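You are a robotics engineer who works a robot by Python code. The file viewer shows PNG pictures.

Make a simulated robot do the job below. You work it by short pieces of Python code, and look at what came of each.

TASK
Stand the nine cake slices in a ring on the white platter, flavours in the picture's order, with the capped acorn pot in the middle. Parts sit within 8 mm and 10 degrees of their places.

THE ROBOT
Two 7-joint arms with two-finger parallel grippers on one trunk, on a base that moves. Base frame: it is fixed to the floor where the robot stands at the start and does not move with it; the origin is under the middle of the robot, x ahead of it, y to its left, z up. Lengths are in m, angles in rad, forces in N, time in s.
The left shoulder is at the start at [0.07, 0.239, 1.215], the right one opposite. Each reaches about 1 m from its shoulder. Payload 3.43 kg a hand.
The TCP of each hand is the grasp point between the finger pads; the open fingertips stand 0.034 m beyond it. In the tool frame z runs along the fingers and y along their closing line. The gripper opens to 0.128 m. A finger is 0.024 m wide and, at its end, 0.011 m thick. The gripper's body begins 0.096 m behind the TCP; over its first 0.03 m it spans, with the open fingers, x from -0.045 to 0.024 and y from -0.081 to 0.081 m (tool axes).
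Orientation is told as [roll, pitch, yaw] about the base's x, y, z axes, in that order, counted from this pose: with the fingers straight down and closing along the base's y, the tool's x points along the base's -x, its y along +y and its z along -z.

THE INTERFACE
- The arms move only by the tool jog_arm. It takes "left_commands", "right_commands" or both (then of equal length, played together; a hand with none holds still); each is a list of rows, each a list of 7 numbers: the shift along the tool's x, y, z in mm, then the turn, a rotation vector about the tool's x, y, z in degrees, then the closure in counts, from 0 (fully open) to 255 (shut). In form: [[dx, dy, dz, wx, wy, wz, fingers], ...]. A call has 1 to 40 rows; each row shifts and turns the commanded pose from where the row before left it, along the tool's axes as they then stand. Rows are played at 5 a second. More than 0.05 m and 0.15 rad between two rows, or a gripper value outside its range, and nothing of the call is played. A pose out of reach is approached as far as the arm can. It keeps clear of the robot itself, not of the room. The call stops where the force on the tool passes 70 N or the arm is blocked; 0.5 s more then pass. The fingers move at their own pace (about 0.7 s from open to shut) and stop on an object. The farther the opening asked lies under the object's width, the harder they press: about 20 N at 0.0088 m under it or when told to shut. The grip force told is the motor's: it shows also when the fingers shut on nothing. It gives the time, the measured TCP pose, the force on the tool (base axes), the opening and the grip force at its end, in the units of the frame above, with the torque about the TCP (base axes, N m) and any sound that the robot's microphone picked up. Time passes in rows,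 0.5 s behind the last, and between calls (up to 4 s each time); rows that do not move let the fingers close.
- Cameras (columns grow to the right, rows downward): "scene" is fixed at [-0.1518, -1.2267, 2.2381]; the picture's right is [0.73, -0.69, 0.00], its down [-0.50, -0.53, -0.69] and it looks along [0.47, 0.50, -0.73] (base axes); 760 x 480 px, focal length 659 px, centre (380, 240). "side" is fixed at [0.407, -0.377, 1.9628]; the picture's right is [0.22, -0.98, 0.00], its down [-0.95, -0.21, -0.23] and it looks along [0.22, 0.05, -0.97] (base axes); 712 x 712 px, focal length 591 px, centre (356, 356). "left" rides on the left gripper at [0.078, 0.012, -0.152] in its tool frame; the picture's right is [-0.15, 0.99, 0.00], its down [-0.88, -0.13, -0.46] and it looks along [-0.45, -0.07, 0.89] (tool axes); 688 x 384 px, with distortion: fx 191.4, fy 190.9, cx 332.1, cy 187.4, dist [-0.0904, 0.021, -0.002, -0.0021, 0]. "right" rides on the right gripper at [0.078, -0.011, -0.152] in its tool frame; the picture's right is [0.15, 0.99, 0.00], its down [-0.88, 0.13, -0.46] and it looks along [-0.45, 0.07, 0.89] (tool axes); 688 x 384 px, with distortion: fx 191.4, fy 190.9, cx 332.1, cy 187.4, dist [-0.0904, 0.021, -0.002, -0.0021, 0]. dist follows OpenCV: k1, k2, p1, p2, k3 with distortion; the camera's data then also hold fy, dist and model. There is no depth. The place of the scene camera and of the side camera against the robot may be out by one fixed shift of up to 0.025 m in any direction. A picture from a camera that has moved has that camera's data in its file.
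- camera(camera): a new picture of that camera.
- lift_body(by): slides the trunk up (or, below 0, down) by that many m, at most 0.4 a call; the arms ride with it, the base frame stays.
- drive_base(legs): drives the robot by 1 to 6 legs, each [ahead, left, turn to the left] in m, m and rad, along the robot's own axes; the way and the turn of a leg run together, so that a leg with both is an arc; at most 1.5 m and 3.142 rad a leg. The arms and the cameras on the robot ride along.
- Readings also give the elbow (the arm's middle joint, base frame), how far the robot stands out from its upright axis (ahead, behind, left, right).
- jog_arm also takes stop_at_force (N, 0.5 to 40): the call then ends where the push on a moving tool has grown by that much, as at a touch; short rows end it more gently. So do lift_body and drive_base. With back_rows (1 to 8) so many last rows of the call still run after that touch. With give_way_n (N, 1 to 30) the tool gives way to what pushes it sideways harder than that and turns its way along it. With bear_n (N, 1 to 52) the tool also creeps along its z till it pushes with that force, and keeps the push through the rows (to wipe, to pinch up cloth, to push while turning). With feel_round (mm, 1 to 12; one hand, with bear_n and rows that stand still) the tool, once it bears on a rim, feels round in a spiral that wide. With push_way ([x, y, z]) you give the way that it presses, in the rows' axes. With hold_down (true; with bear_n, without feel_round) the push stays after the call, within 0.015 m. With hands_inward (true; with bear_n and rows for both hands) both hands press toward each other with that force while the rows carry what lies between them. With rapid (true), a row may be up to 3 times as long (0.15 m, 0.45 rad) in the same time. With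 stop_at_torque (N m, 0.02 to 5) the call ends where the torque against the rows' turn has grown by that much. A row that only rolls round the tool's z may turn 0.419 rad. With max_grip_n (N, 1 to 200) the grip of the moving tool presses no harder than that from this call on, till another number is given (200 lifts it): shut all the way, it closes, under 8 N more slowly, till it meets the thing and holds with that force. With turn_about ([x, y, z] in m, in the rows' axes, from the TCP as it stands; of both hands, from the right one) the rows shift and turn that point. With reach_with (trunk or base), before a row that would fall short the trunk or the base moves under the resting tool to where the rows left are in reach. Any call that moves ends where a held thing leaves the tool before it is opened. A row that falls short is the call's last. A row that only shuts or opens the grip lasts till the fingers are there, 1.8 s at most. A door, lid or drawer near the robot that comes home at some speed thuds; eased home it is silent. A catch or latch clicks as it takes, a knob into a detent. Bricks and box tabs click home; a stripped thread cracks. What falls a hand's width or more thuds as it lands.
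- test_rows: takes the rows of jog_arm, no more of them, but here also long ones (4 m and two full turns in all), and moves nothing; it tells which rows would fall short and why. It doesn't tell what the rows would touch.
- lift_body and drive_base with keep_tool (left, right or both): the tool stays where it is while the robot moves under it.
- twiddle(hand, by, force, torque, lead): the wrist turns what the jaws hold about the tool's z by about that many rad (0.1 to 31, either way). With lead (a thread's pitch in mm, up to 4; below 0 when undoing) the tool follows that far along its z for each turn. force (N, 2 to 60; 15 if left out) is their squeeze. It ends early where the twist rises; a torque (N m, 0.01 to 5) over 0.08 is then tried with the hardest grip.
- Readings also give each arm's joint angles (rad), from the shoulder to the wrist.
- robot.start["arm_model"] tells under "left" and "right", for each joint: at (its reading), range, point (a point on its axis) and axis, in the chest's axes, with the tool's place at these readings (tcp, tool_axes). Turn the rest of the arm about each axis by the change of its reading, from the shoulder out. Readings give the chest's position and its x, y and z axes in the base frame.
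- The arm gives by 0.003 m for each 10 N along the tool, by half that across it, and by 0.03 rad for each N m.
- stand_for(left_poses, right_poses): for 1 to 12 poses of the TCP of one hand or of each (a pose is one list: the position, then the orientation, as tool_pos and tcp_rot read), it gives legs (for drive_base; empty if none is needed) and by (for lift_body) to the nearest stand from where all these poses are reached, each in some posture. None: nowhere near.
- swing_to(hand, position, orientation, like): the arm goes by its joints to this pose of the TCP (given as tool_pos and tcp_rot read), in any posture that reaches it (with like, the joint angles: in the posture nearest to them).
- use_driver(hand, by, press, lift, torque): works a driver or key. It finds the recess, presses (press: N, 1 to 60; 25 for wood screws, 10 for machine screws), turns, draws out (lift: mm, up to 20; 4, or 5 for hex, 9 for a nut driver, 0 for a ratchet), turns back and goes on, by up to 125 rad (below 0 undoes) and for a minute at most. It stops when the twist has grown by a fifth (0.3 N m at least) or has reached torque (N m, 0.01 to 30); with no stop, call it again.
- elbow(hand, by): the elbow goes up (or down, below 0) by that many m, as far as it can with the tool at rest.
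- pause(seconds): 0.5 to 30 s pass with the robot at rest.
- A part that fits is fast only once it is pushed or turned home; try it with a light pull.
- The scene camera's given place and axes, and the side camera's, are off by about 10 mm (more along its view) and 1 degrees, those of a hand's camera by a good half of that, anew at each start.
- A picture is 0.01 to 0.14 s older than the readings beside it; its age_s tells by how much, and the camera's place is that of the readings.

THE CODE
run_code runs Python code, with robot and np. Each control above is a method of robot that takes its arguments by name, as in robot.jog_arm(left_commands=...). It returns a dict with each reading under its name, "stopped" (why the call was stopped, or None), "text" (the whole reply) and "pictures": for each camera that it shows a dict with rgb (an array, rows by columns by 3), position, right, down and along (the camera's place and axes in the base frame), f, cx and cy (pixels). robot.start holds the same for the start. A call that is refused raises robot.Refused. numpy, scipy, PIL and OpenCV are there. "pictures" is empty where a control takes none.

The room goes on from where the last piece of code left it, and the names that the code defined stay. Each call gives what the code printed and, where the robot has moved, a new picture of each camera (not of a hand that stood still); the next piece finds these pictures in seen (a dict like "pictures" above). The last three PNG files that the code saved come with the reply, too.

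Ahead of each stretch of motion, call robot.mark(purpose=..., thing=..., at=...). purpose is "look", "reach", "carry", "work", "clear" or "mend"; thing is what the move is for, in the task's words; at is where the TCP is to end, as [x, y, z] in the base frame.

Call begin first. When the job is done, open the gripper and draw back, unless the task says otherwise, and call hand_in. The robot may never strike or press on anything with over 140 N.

Request:
begin()

```text
The code runs in /workdir/runs/start0.
time_s: 0.0
left_tool_pos: [0.5485, -0.0707, 1.1225]
left_tcp_rot: [0.002, 0.002, -0.002]
left_wrist_force: [-0.3, -0.9, 0.4]
left_torque: [0.01, 0.01, 0.04]
left_opening: 0.1281
left_gripper_force: 0.2
left_joint angles: [1.742, 0.12, -1.398, 1.599, -1.396, 1.756, -1.634]
left_elbow: [0.4909, 0.2578, 1.2935]
right_tool_pos: [0.4006, -0.4509, 1.1154]
right_tcp_rot: [0.0, 0.002, -0.002]
right_wrist_force: [0.3, -0.6, -0.3]
right_torque: [0.0, 0.0, 0.03]
right_opening: 0.128
right_gripper_force: 0.1
right_joint angles: [-0.096, 1.936, 0.264, 2.206, -1.187, 1.478, -2.457]
right_elbow: [0.1158, -0.6386, 1.3741]
trunk travel left (down, up): [-0.695, 0.245]
robot x, y, heading: [-0.0012, -0.0012, 0.003]
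stands out: [0.598, 0.299, 0.321, 0.725]
chest position: [0.0042, -0.0029, 1.216]
chest axes: [[1.0, 0.0, -0.0034], [0.0, 1.0, 0.002], [0.0034, -0.002, 1.0]]
at 0 s; pictures: scene, right, left, side
```

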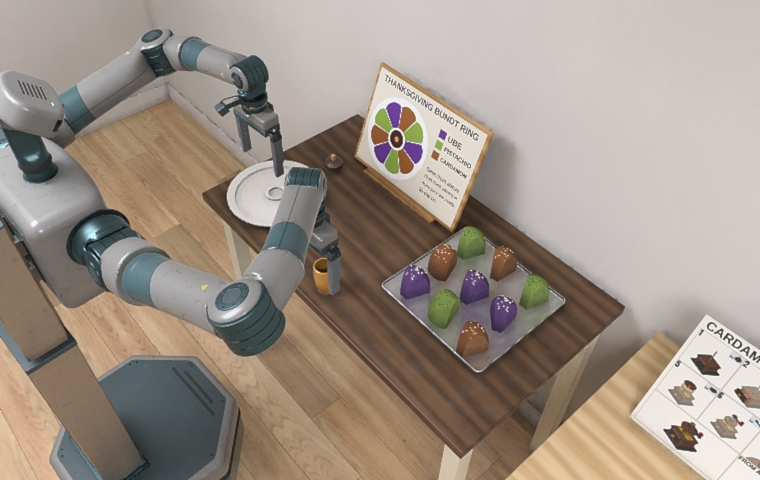

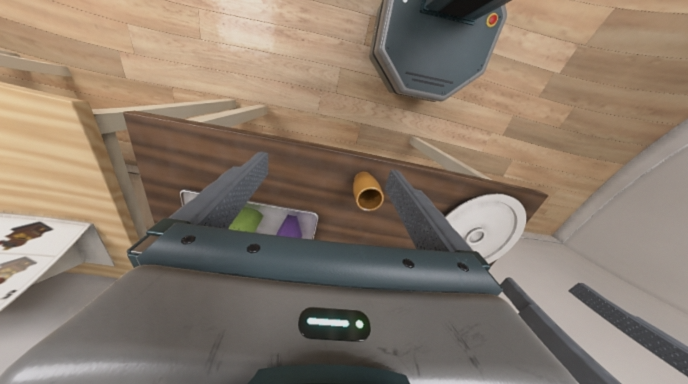

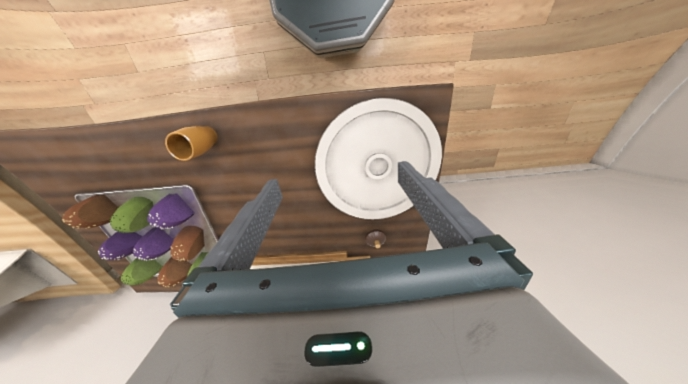

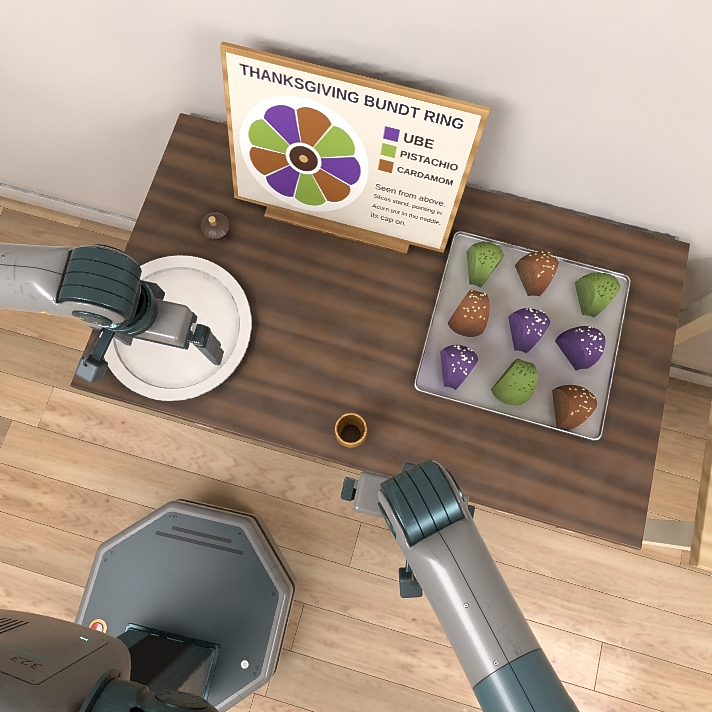

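```python
import numpy as np, cv2
from PIL import Image
S=robot.start
print(S.keys())
P0=S['pictures']
for k,v in P0.items():
    print(k,{a:(b if a!='rgb' else b.shape) for a,b in v.items()})
print(S['arm_model'])
def crop(p,box,s,name):
    im=Image.fromarray(p['rgb'] if isinstance(p,dict) else p).crop(box)
    im=im.resize((im.width*s,im.height*s),Image.BICUBIC); im.save(name)
crop(P0['side'],(210,30,500,270),4,'a.png')
crop(P0['side'],(400,220,650,450),5,'b.png')
crop(P0['scene'],(370,210,580,380),6,'c.png')
```

```text
dict_keys(['stopped', 'text', 'time_s', 'left_tool_pos', 'left_tcp_rot', 'left_wrist_force', 'left_torque', 'left_opening', 'left_gripper_force', 'left_joint angles', 'left_elbow', 'right_tool_pos', 'right_tcp_rot', 'right_wrist_force', 'right_torque', 'right_opening', 'right_gripper_force', 'right_joint angles', 'right_elbow', 'trunk travel left (down, up)', 'robot x, y, heading', 'stands out', 'chest position', 'chest axes', 'pictures', 'arm_model'])
scene {'position': array([-0.1518, -1.2267,  2.2381]), 'right': array([ 0.7261, -0.6876,  0.    ]), 'down': array([-0.499 , -0.5269, -0.688 ]), 'along': array([ 0.4731,  0.4996, -0.7257]), 'f': 659.4, 'cx': 380.0, 'cy': 240.0, 'age_s': 0.03, 'rgb': (480, 760, 3)}
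right {'position': array([ 0.3247, -0.4622,  1.2678]), 'right': array([-0.1447,  0.9895,  0.0028]), 'down': array([0.8816, 0.1277, 0.4545]), 'along': array([ 0.4493,  0.0681, -0.8908]), 'f': 191.4, 'cx': 332.1, 'cy': 187.4, 'fy': 190.9, 'dist': array([-0.0904,  0.021 , -0.002 , -0.0021,  0.    ]), 'model': 'radial', 'age_s': 0.034, 'rgb': (384, 688, 3)}
left {'position': array([ 0.4716, -0.0595,  1.2769]), 'right': array([0.147 , 0.9891, 0.0019]), 'down': array([ 0.8811, -0.1318,  0.4543]), 'along': array([ 0.4496, -0.0651, -0.8909]), 'f': 191.4, 'cx': 332.1, 'cy': 187.4, 'fy': 190.9, 'dist': array([-0.0904,  0.021 , -0.002 , -0.0021,  0.    ]), 'model': 'radial', 'age_s': 0.026, 'rgb': (384, 688, 3)}
side {'position': array([ 0.407 , -0.377 ,  1.9628]), 'right': array([ 0.217 , -0.9762,  0.    ]), 'down': array([-0.9502, -0.2112, -0.229 ]), 'along': array([ 0.2235,  0.0497, -0.9734]), 'f': 590.8, 'cx': 356.0, 'cy': 356.0, 'age_s': 0.05, 'rgb': (712, 712, 3)}
{'left': {'at': [1.74131, 0.1206, -1.39871, 1.59802, -1.39557, 1.75493, -1.63328], 'range': [[-1.15192, 2.96706], [-0.40143, 2.56563], [-2.56563, 2.56563], [0.03491, 2.51327], [-2.86234, 2.86234], [-2.00713, 2.00713], [-3.00197, 3.00197]], 'point': [[0.0659, 0.1657, 0.0003], [0.0659, 0.2419, 0.0001], [0.1915, 0.2574, 0.0222], [0.4876, 0.2616, 0.0799], [0.526, 0.1591, 0.1057], [0.5398, -0.0654, 0.1484], [0.5402, -0.0656, 0.0934]], 'axis': [[0.0, -1.0, 0.002], [-0.1731, 0.002, 0.9849], [-0.9778, -0.1206, -0.1716], [0.1908, -0.1719, -0.9664], [-0.0603, 0.9806, -0.1864], [0.998, 0.0624, 0.0056], [-0.0058, 0.003, 1.0]], 'slides': [False, False, False, False, False, False, False], 'tcp': [0.5412, -0.0661, -0.0876], 'tool_axes': [[-1.0, 0.0, -0.0058], [0.0, 1.0, -0.003], [0.0058, -0.003, -1.0]]}, 'right': {'at': [-0.09564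, 1.93557, 0.26285, 2.20662, -1.18735, 1.47847, -2.45777], 'range': [[-1.15192, 2.96706], [-0.40143, 2.56563], [-2.56563, 2.56563], [0.03491, 2.51327], [-2.86234, 2.86234], [-2.00713, 2.00713], [-3.00197, 3.00197]], 'point': [[0.0659, -0.1609, 0.0009], [0.0659, -0.237, 0.0011], [0.0701, -0.357, 0.047], [0.112, -0.6339, 0.159], [0.2152, -0.5888, 0.1617], [0.3919, -0.4448, 0.1413], [0.3922, -0.445, 0.0863]], 'axis': [[0.0, -1.0, 0.002], [-0.9957, 0.0002, 0.0921], [0.0329, -0.9335, 0.3571], [-0.1756, 0.3463, 0.9215], [0.7722, 0.6291, -0.0893], [-0.632, 0.7749, -0.0057], [0.0058, -0.0027, -1.0]], 'slides': [False, False, False, False, False, False, False], 'tcp': [0.3933, -0.4455, -0.0947], 'tool_axes': [[-1.0, -0.0003, -0.0058], [-0.0003, 1.0, -0.0027], [0.0058, -0.0027, -1.0]]}}
at 0 s; pictures: a.png, b.png, c.png
```

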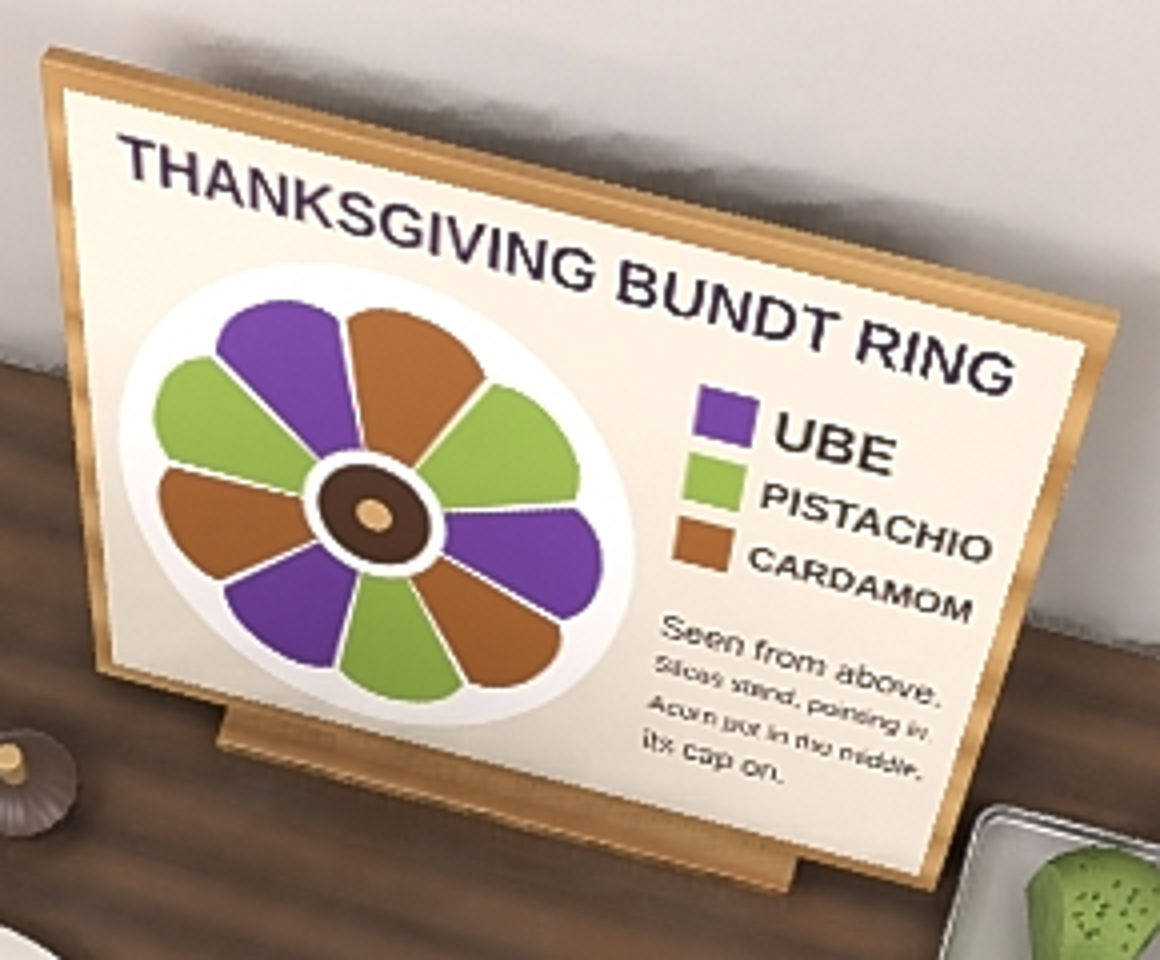

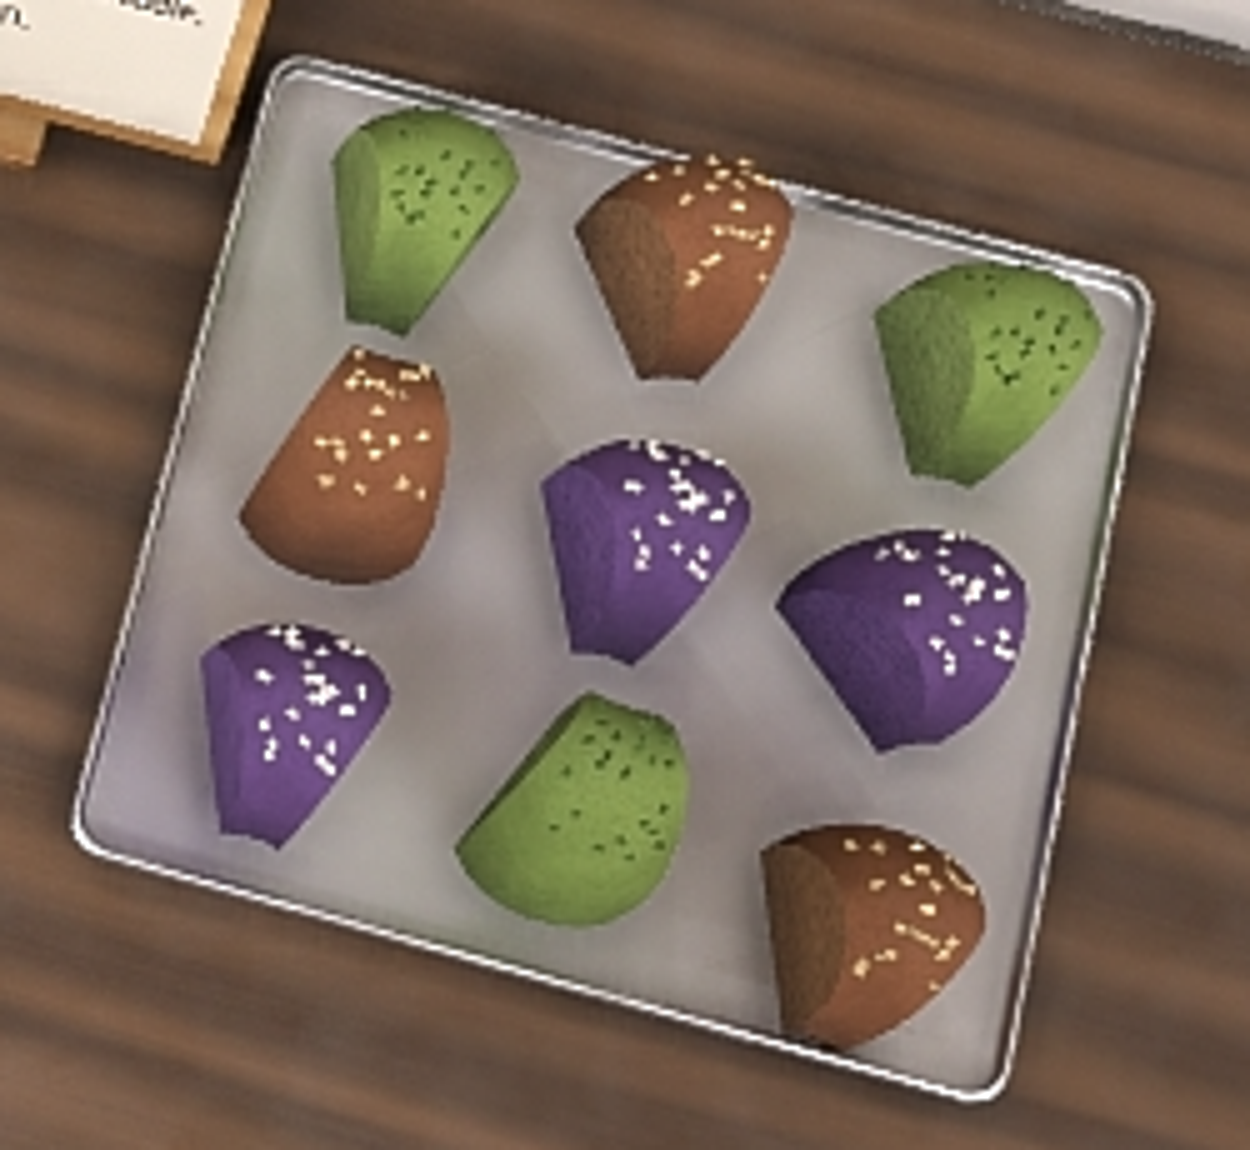

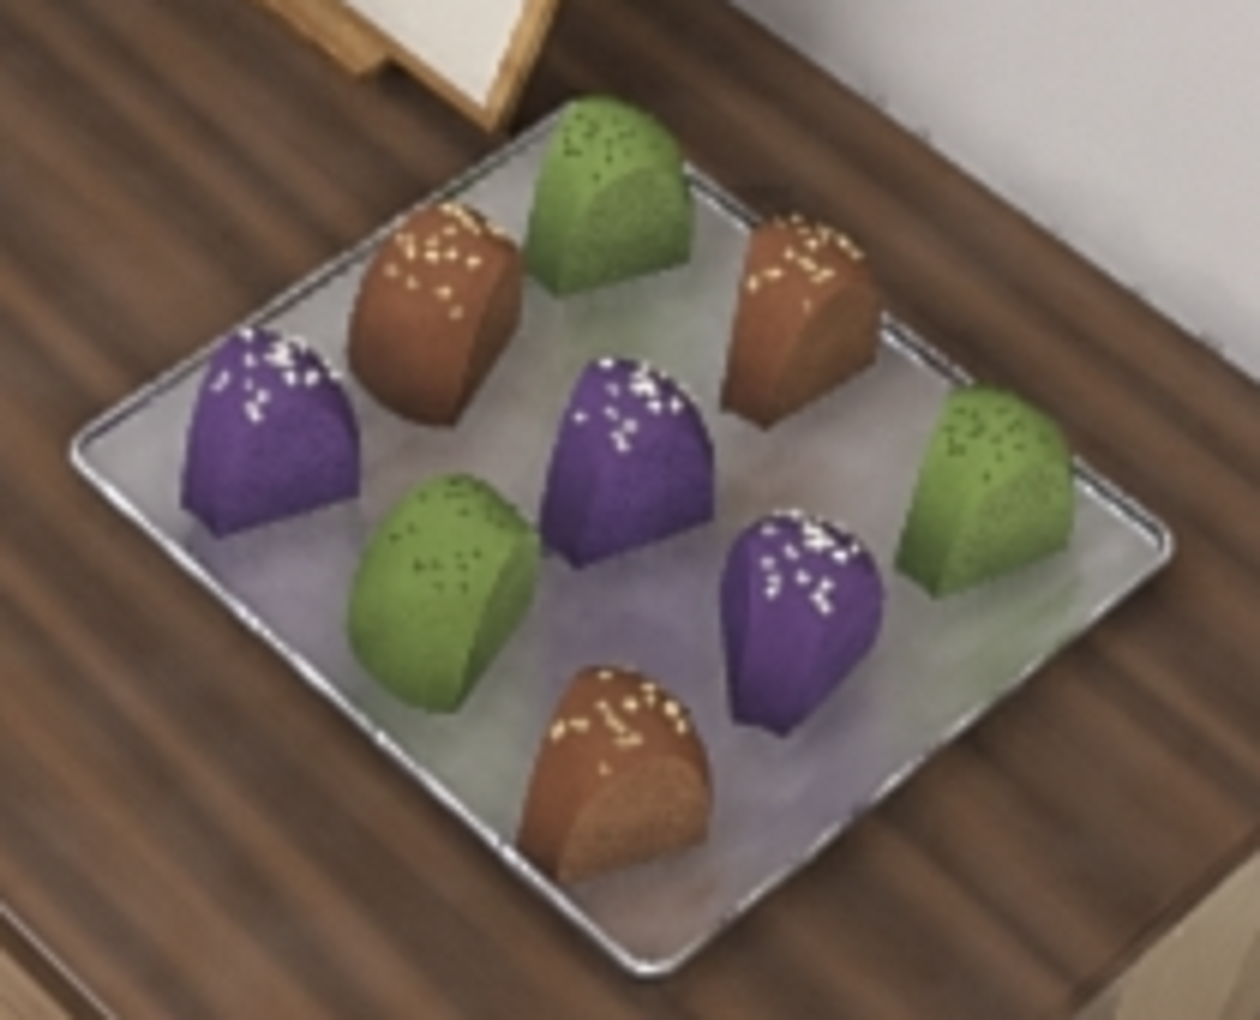

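```python
def multi(items,name):
    ims=[]
    for p,box,s in items:
        im=Image.fromarray(p['rgb'] if isinstance(p,dict) else p).crop(box)
        ims.append(im.resize((int(im.width*s),int(im.height*s)),Image.BICUBIC))
    W=sum(i.width for i in ims);H=max(i.height for i in ims)
    o=Image.new('RGB',(W,H));x=0
    for i in ims: o.paste(i,(x,0));x+=i.width
    o.save(name)
multi([(P0['scene'],(210,130,360,310),6),(P0['side'],(190,200,240,250),8)],'a.png')
multi([(P0['left'],(300,80,460,260),6),(P0['left'],(155,110,225,180),6)],'b.png')
multi([(P0['right'],(340,160,560,280),5),(P0['side'],(325,405,375,455),8)],'c.png')
```

```text
at 0 s; pictures: a.png, b.png, c.png
```

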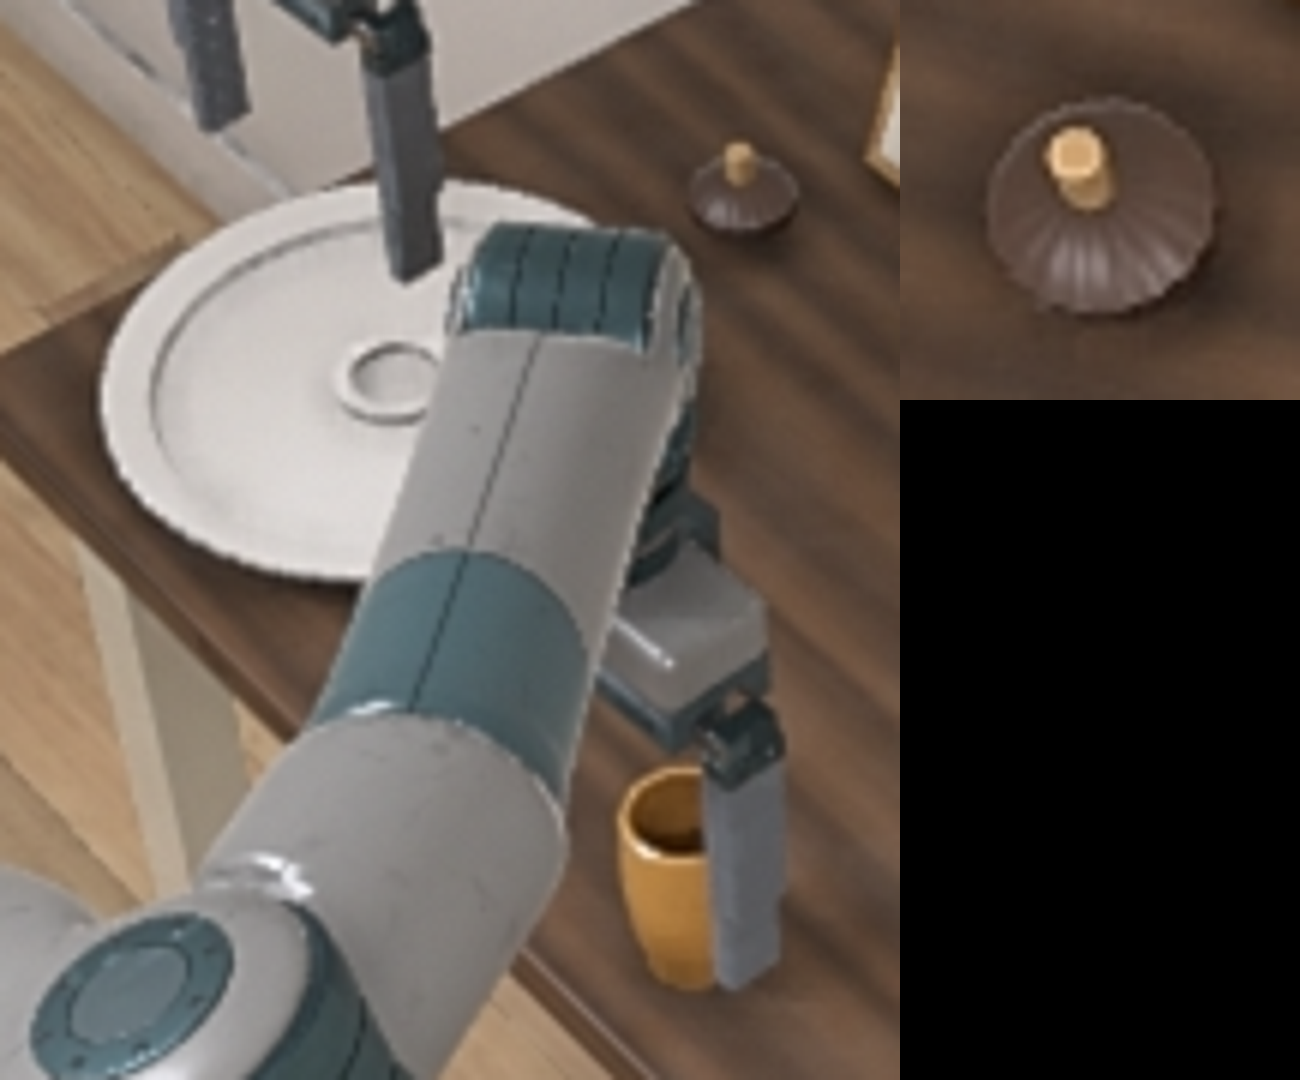

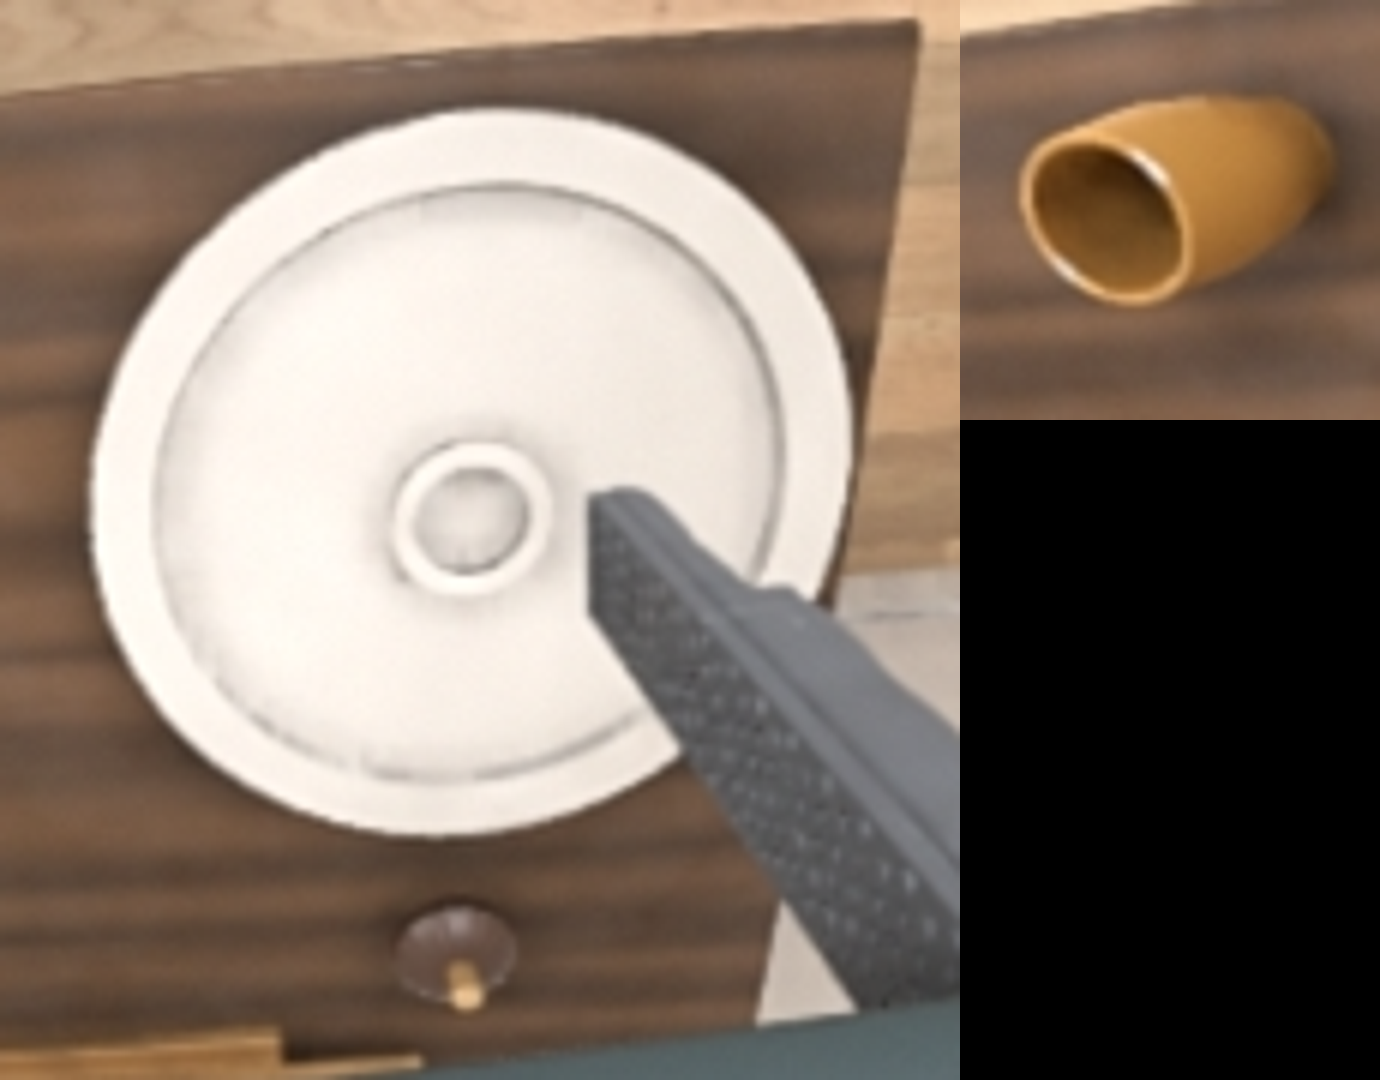

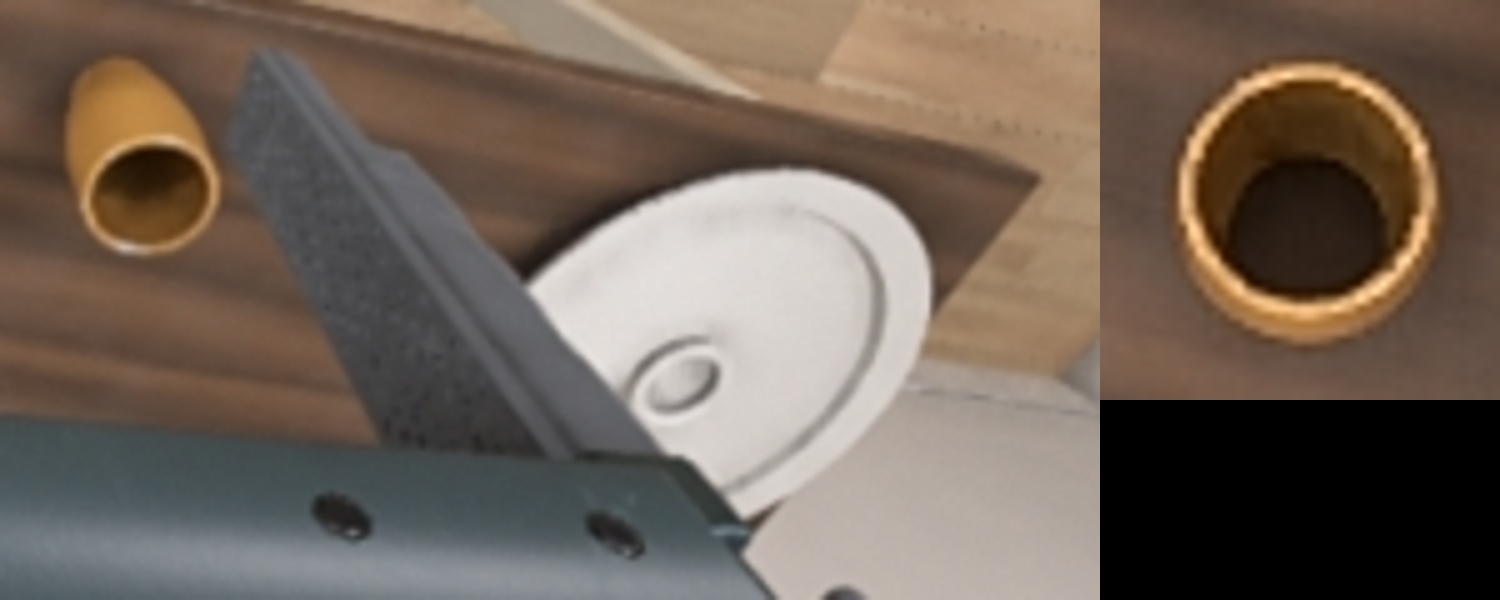

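```python
from scipy.spatial.transform import Rotation as Rot
from scipy.optimize import least_squares
from PIL import ImageDraw
def camR(p):
    R=np.array([p['right'],p['down'],p['along']],float).T
    u,_,vt=np.linalg.svd(R); return u@vt
def proj(p,X):
    X=np.atleast_2d(np.asarray(X,float)); c=(X-p['position'])@camR(p)
    x=c[:,0]/c[:,2];y=c[:,1]/c[:,2]
    if 'dist' in p:
        k1,k2,p1,p2,k3=p['dist'];r2=x*x+y*y;g=1+k1*r2+k2*r2*r2+k3*r2**3
        x,y=x*g+2*p1*x*y+p2*(r2+2*x*x),y*g+p1*(r2+2*y*y)+2*p2*x*y
    return np.stack([p['f']*x+p['cx'],p.get('fy',p['f'])*y+p['cy']],1)
def ray(p,uv):
    uv=np.atleast_2d(np.asarray(uv,float))
    xd=(uv[:,0]-p['cx'])/p['f'];yd=(uv[:,1]-p['cy'])/p.get('fy',p['f']);x,y=xd.copy(),yd.copy()
    if 'dist' in p:
        k1,k2,p1,p2,k3=p['dist']
        for i in range(40):
            r2=x*x+y*y;g=1+k1*r2+k2*r2*r2+k3*r2**3
            x,y=(xd-2*p1*x*y-p2*(r2+2*x*x))/g,(yd-p1*(r2+2*y*y)-2*p2*x*y)/g
    d=np.stack([x,y,np.ones_like(x)],1)@camR(p).T
    return d/np.linalg.norm(d,axis=1)[:,None]
def onz(p,uv,z):
    d=ray(p,uv);t=(z-p['position'][2])/d[:,2];return p['position']+d*t[:,None]
def tri(obs):
    A=np.zeros((3,3));b=np.zeros(3)
    for p,uv in obs:
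        d=ray(p,uv)[0];M=np.eye(3)-np.outer(d,d);A+=M;b+=M@p['position']
    X=np.linalg.solve(A,b)
    return X,[np.round(proj(p,X)[0]-uv,1) for p,uv in obs]
def tiles(items,name,r=14,s=10,cols=5):
    n=len(items);rows=(n+cols-1)//cols;w=2*r*s
    o=Image.new('RGB',(cols*(w+4),rows*(w+4)))
    for i,(p,(u,v),lab) in enumerate(items):
        u0,v0=int(round(u))-r,int(round(v))-r
        im=Image.fromarray(p['rgb']).crop((u0,v0,u0+2*r,v0+2*r)).resize((w,w),Image.BICUBIC)
        d=ImageDraw.Draw(im);x,y=(u-u0)*s,(v-v0)*s
        d.ellipse((x-2,y-2,x+2,y+2),fill=(255,0,0));d.text((2,2),f"{lab} {u:.1f},{v:.1f}",fill=(0,255,255))
        o.paste(im,((i%cols)*(w+4),(i//cols)*(w+4)))
    o.save(name)
np.set_printoptions(precision=4,suppress=True,linewidth=150)
C={
'capTop':{'side':(212.0,219.3),'scene':(333.3,155.3),'left':(377.8,245.8)},
'potTop':{'side':(351.0,428.7),'left':(179.7,146.7),'right':(370.2,199.2)},
'ringC':{'left':(378.5,166.4),'scene':(275.7,193.0),'right':(475.6,235.8)},
'tabNL':{'left':(453,83.3),'right':(548,195.8),'side':(70.5,386),'scene':(202.5,193.5)},
'tabNR':{'right':(123.5,112),'side':(641,548),'scene':(461.5,452)},
'tabFR':{'side':(690,242.5),'scene':(625,307.5)},
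'tabFL':{'side':(180.5,113.5),'scene':(357.5,114.5)},
'cardTL':{'side':(221.5,42),'scene':(383,63)},
'cardTR':{'side':(490,108),'scene':(494,130)},
'cardBR':{'side':(443.5,252.5),'scene':(452.5,232)},
'u1':{'side':(455.6,389.8),'scene':(406.5,299.3)},
'u2':{'side':(526.2,353.2),'scene':(466.7,304.6)},
'u3':{'side':(587.8,369),'scene':(500.5,332.6)},
'p1':{'side':(481,287.4),'scene':(463,259.5)},
'p2':{'side':(594,317.6),'scene':(526.3,309.6)},
'c1':{'side':(539.8,296.3),'scene':(497.5,281.6)},
}
for k,v in C.items(): print(k,*tri([(P0[c],uv) for c,uv in v.items()]))
it=[(P0[c],uv,k+c) for k,v in C.items() for c,uv in v.items()]
tiles(it[:20],'a.png');tiles(it[20:],'b.png')
multi([(P0['left'],(50,175,230,300),6),],'c.png')
```

```text
capTop [0.8265 0.0026 0.947 ] [array([-5.9,  4.7]), array([2.5, 3.6]), array([1.5, 6. ])]
potTop [ 0.5134 -0.3513  0.9352] [array([3.8, 1.5]), array([ 1.8, -1.9]), array([1.8, 2.5])]
ringC [0.6292 0.0264 0.8825] [array([ 2.5, -2.5]), array([6.2, 7.9]), array([9. , 5.5])]
tabNL [0.4833 0.204  0.8511] [array([ 6.4, -2.3]), array([8. , 3.5]), array([-2.8,  1.1]), array([7.1, 8.5])]
tabNR [ 0.4208 -0.8781  0.8822] [array([-0.8,  4.7]), array([-2.7,  3.1]), array([-0.2,  1.9])]
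tabFR [ 1.0134 -0.9064  0.897 ] [array([ 0., -0.]), array([-0.,  0.])]
tabFL [1.0241 0.111  0.9609] [array([-2.4,  3.6]), array([ 2.3, -1. ])]
cardTL [ 0.9774 -0.0512  1.2417] [array([-1.2,  2.6]), array([ 1.2, -0.8])]
cardTR [ 0.9774 -0.4482  1.2225] [array([ 1.2, -2.1]), array([-1. ,  0.8])]
cardBR [ 0.8732 -0.4402  0.9264] [array([-0.8,  1.1]), array([ 0.8, -0.4])]
u1 [ 0.6239 -0.511   0.9083] [array([-1.2,  1.4]), array([ 1.3, -0.4])]
u2 [ 0.7216 -0.6268  0.9068] [array([-0.4,  0.4]), array([ 0.4, -0.2])]
u3 [ 0.7167 -0.7413  0.9065] [array([-0.4,  0.4]), array([ 0.4, -0.2])]
p1 [ 0.8251 -0.5224  0.9153] [array([-0.7,  0.9]), array([ 0.7, -0.3])]
p2 [ 0.8179 -0.7406  0.9065] [array([ 0.1, -0.1]), array([-0.1,  0. ])]
c1 [ 0.8342 -0.6339  0.9115] [array([-0.3,  0.4]), array([ 0.3, -0.2])]
at 0 s; pictures: a.png, b.png, c.png
```

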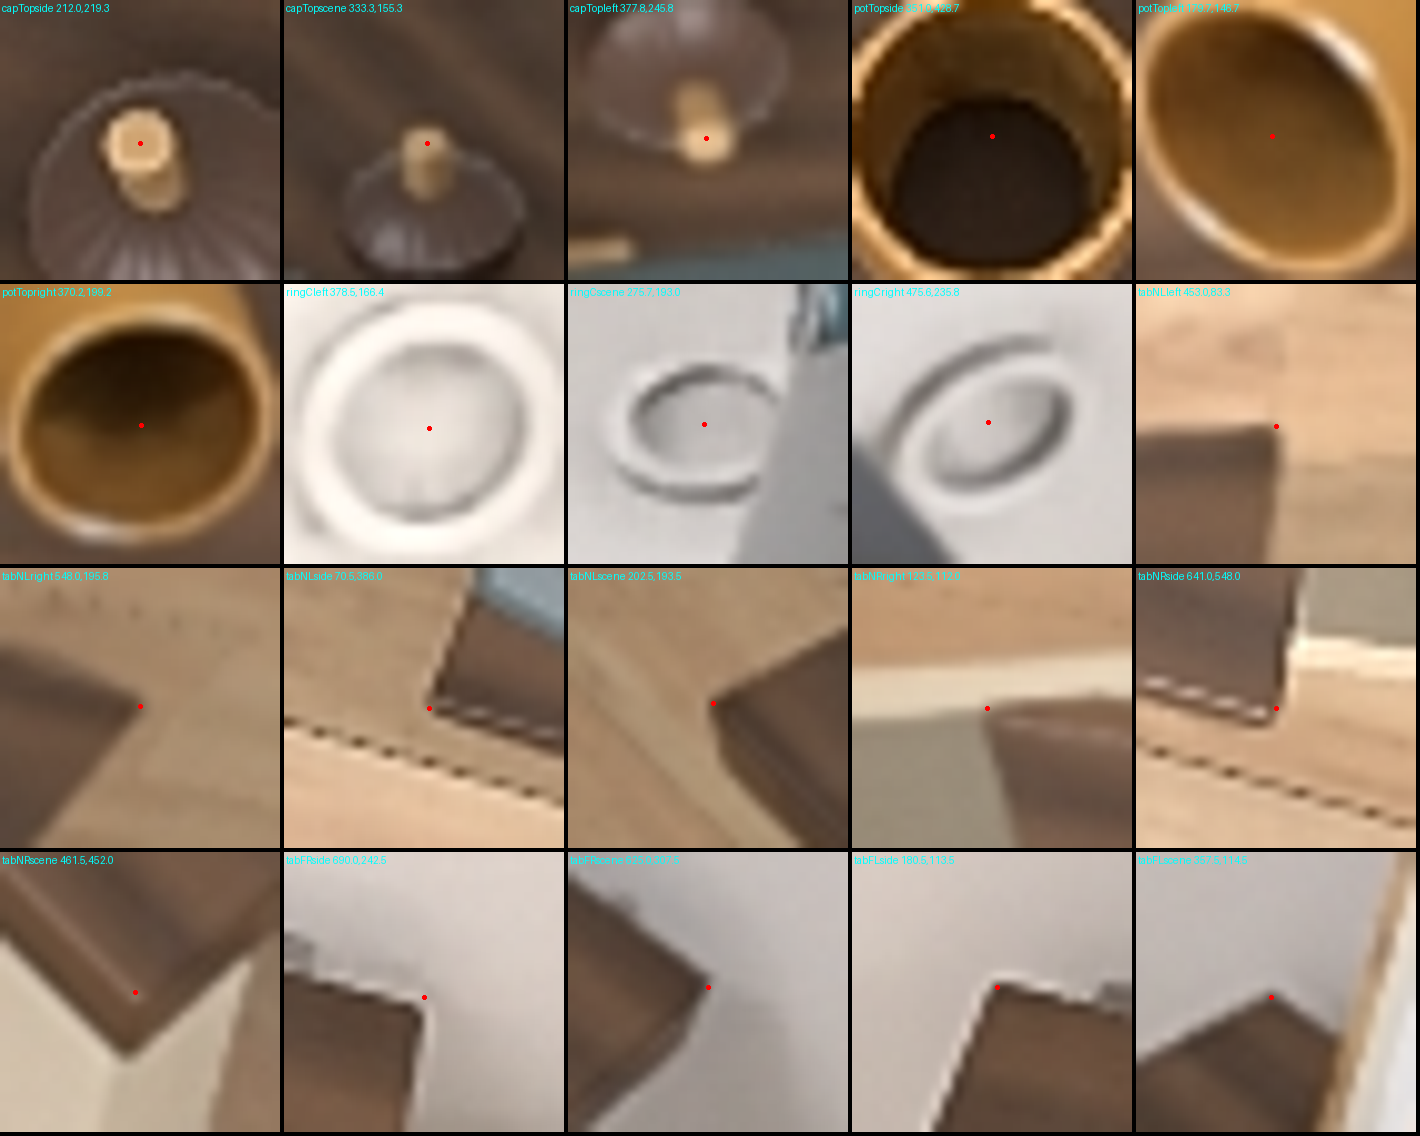

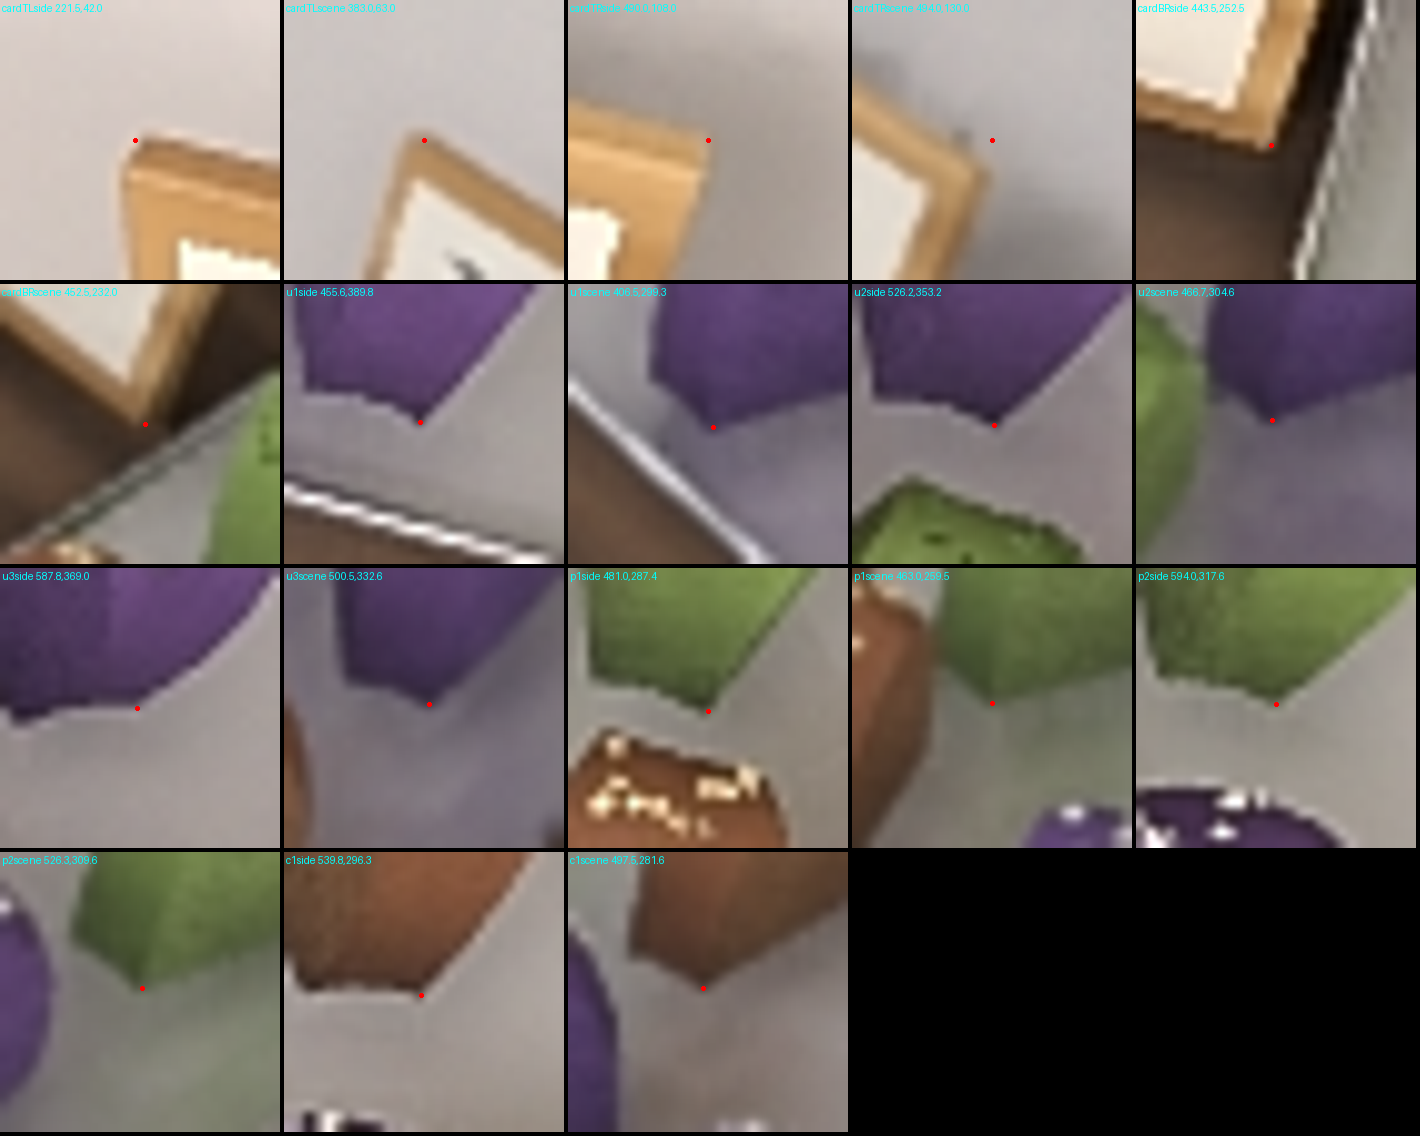

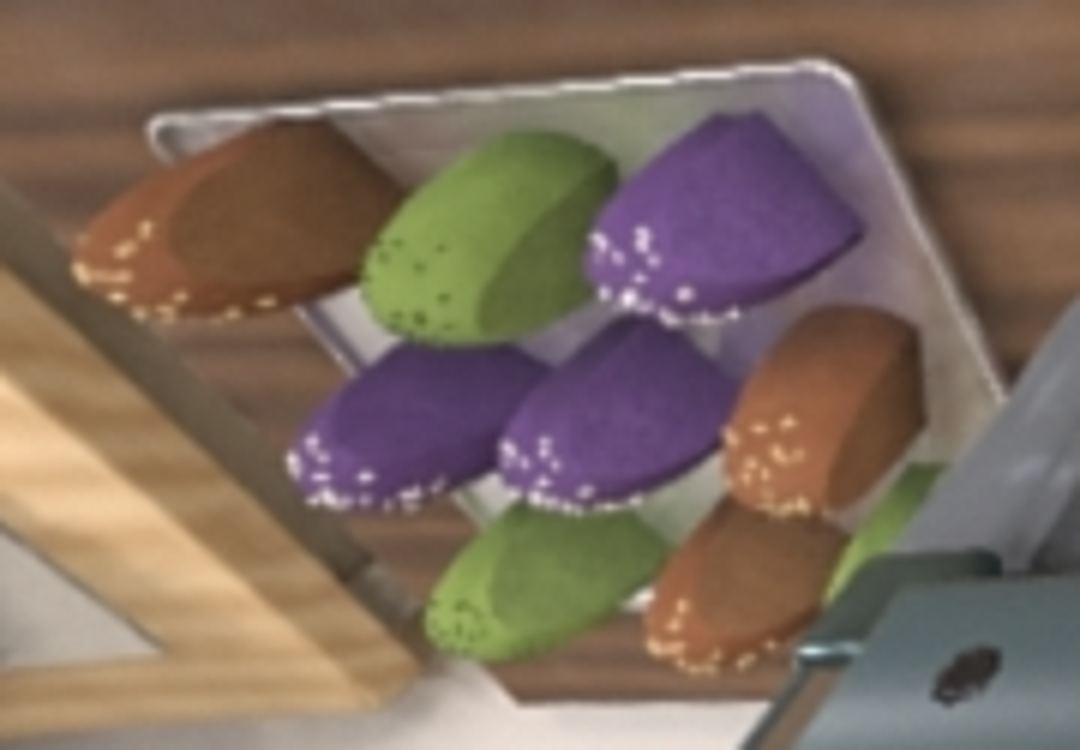

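```python
R0=np.diag([-1.,1,-1])
def toolR(rpy): return Rot.from_euler('xyz',rpy).as_matrix()@R0
def pose(r,h): return np.array(r[h+'_tool_pos'],float),toolR(r[h+'_tcp_rot'])
for h in('left','right'):
    t,R=pose(S,h);p=P0[h];print(S[h+'_tool_pos'],S[h+'_tcp_rot'],R.T@(p['position']-t));print(R.T@camR(p))
def view(p,box,s,pts=(),lines=(),grid=0):
    im=Image.fromarray(p['rgb']).crop(box);im=im.resize((int(im.width*s),int(im.height*s)),Image.BICUBIC);d=ImageDraw.Draw(im)
    for L in lines:
        q=(np.asarray(L)-box[:2])*s; d.line([tuple(a) for a in q],fill=(0,255,255),width=1)
    for u,v in pts:
        x,y=(u-box[0])*s,(v-box[1])*s;d.ellipse((x-1.5,y-1.5,x+1.5,y+1.5),fill=(255,0,0))
    return im
def cat(ims,name,cols=None):
    cols=cols or len(ims);rows=[ims[i:i+cols] for i in range(0,len(ims),cols)]
    W=max(sum(i.width for i in r) for r in rows);H=sum(max(i.height for i in r) for r in rows)
    o=Image.new('RGB',(W,H));y=0
    for r in rows:
        x=0
        for i in r:o.paste(i,(x,y));x+=i.width
        y+=max(i.height for i in r)
    o.save(name)
def fing(r,h):
    t,R=pose(r,h);w=r[h+'_opening']/2;L=[]
    for s in(-1,1):
        q=np.array([[-.012,s*w,.034],[.012,s*w,.034],[.012,s*(w+.011),.034],[-.012,s*(w+.011),.034],[-.012,s*w,.034]])
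        L.append(t+q@R.T)
        for x in(-.012,.012):L.append(t+np.array([[x,s*w,.034],[x,s*w,-.06]])@R.T)
    return L
cat([view(P0['scene'],(210,90,310,190),7,lines=[proj(P0['scene'],l) for l in fing(S,'left')]),view(P0['scene'],(290,210,390,310),7,lines=[proj(P0['scene'],l) for l in fing(S,'right')])],'a.png')
cat([view(P0['side'],(160,290,260,390),7,lines=[proj(P0['side'],l) for l in fing(S,'left')]),view(P0['side'],(330,450,430,550),7,lines=[proj(P0['side'],l) for l in fing(S,'right')])],'b.png')
cat([view(P0[h],(160,140,520,290),4,lines=[proj(P0[h],l) for l in fing(S,h)]) for h in('left','right')],'c.png',1)
```

```text
[0.5485, -0.0707, 1.1225] [0.002, 0.002, -0.002] [ 0.0772  0.0114 -0.1542]
[[-0.145  -0.8804 -0.4515]
 [ 0.9894 -0.1291 -0.066 ]
 [-0.0002 -0.4563  0.8898]]
[0.4006, -0.4509, 1.1154] [0.0, 0.002, -0.002] [ 0.0762 -0.0115 -0.1522]
[[ 0.1467 -0.8804 -0.451 ]
 [ 0.9892  0.1294  0.0691]
 [-0.0024 -0.4562  0.8899]]
at 0 s; pictures: a.png, b.png, c.png
```

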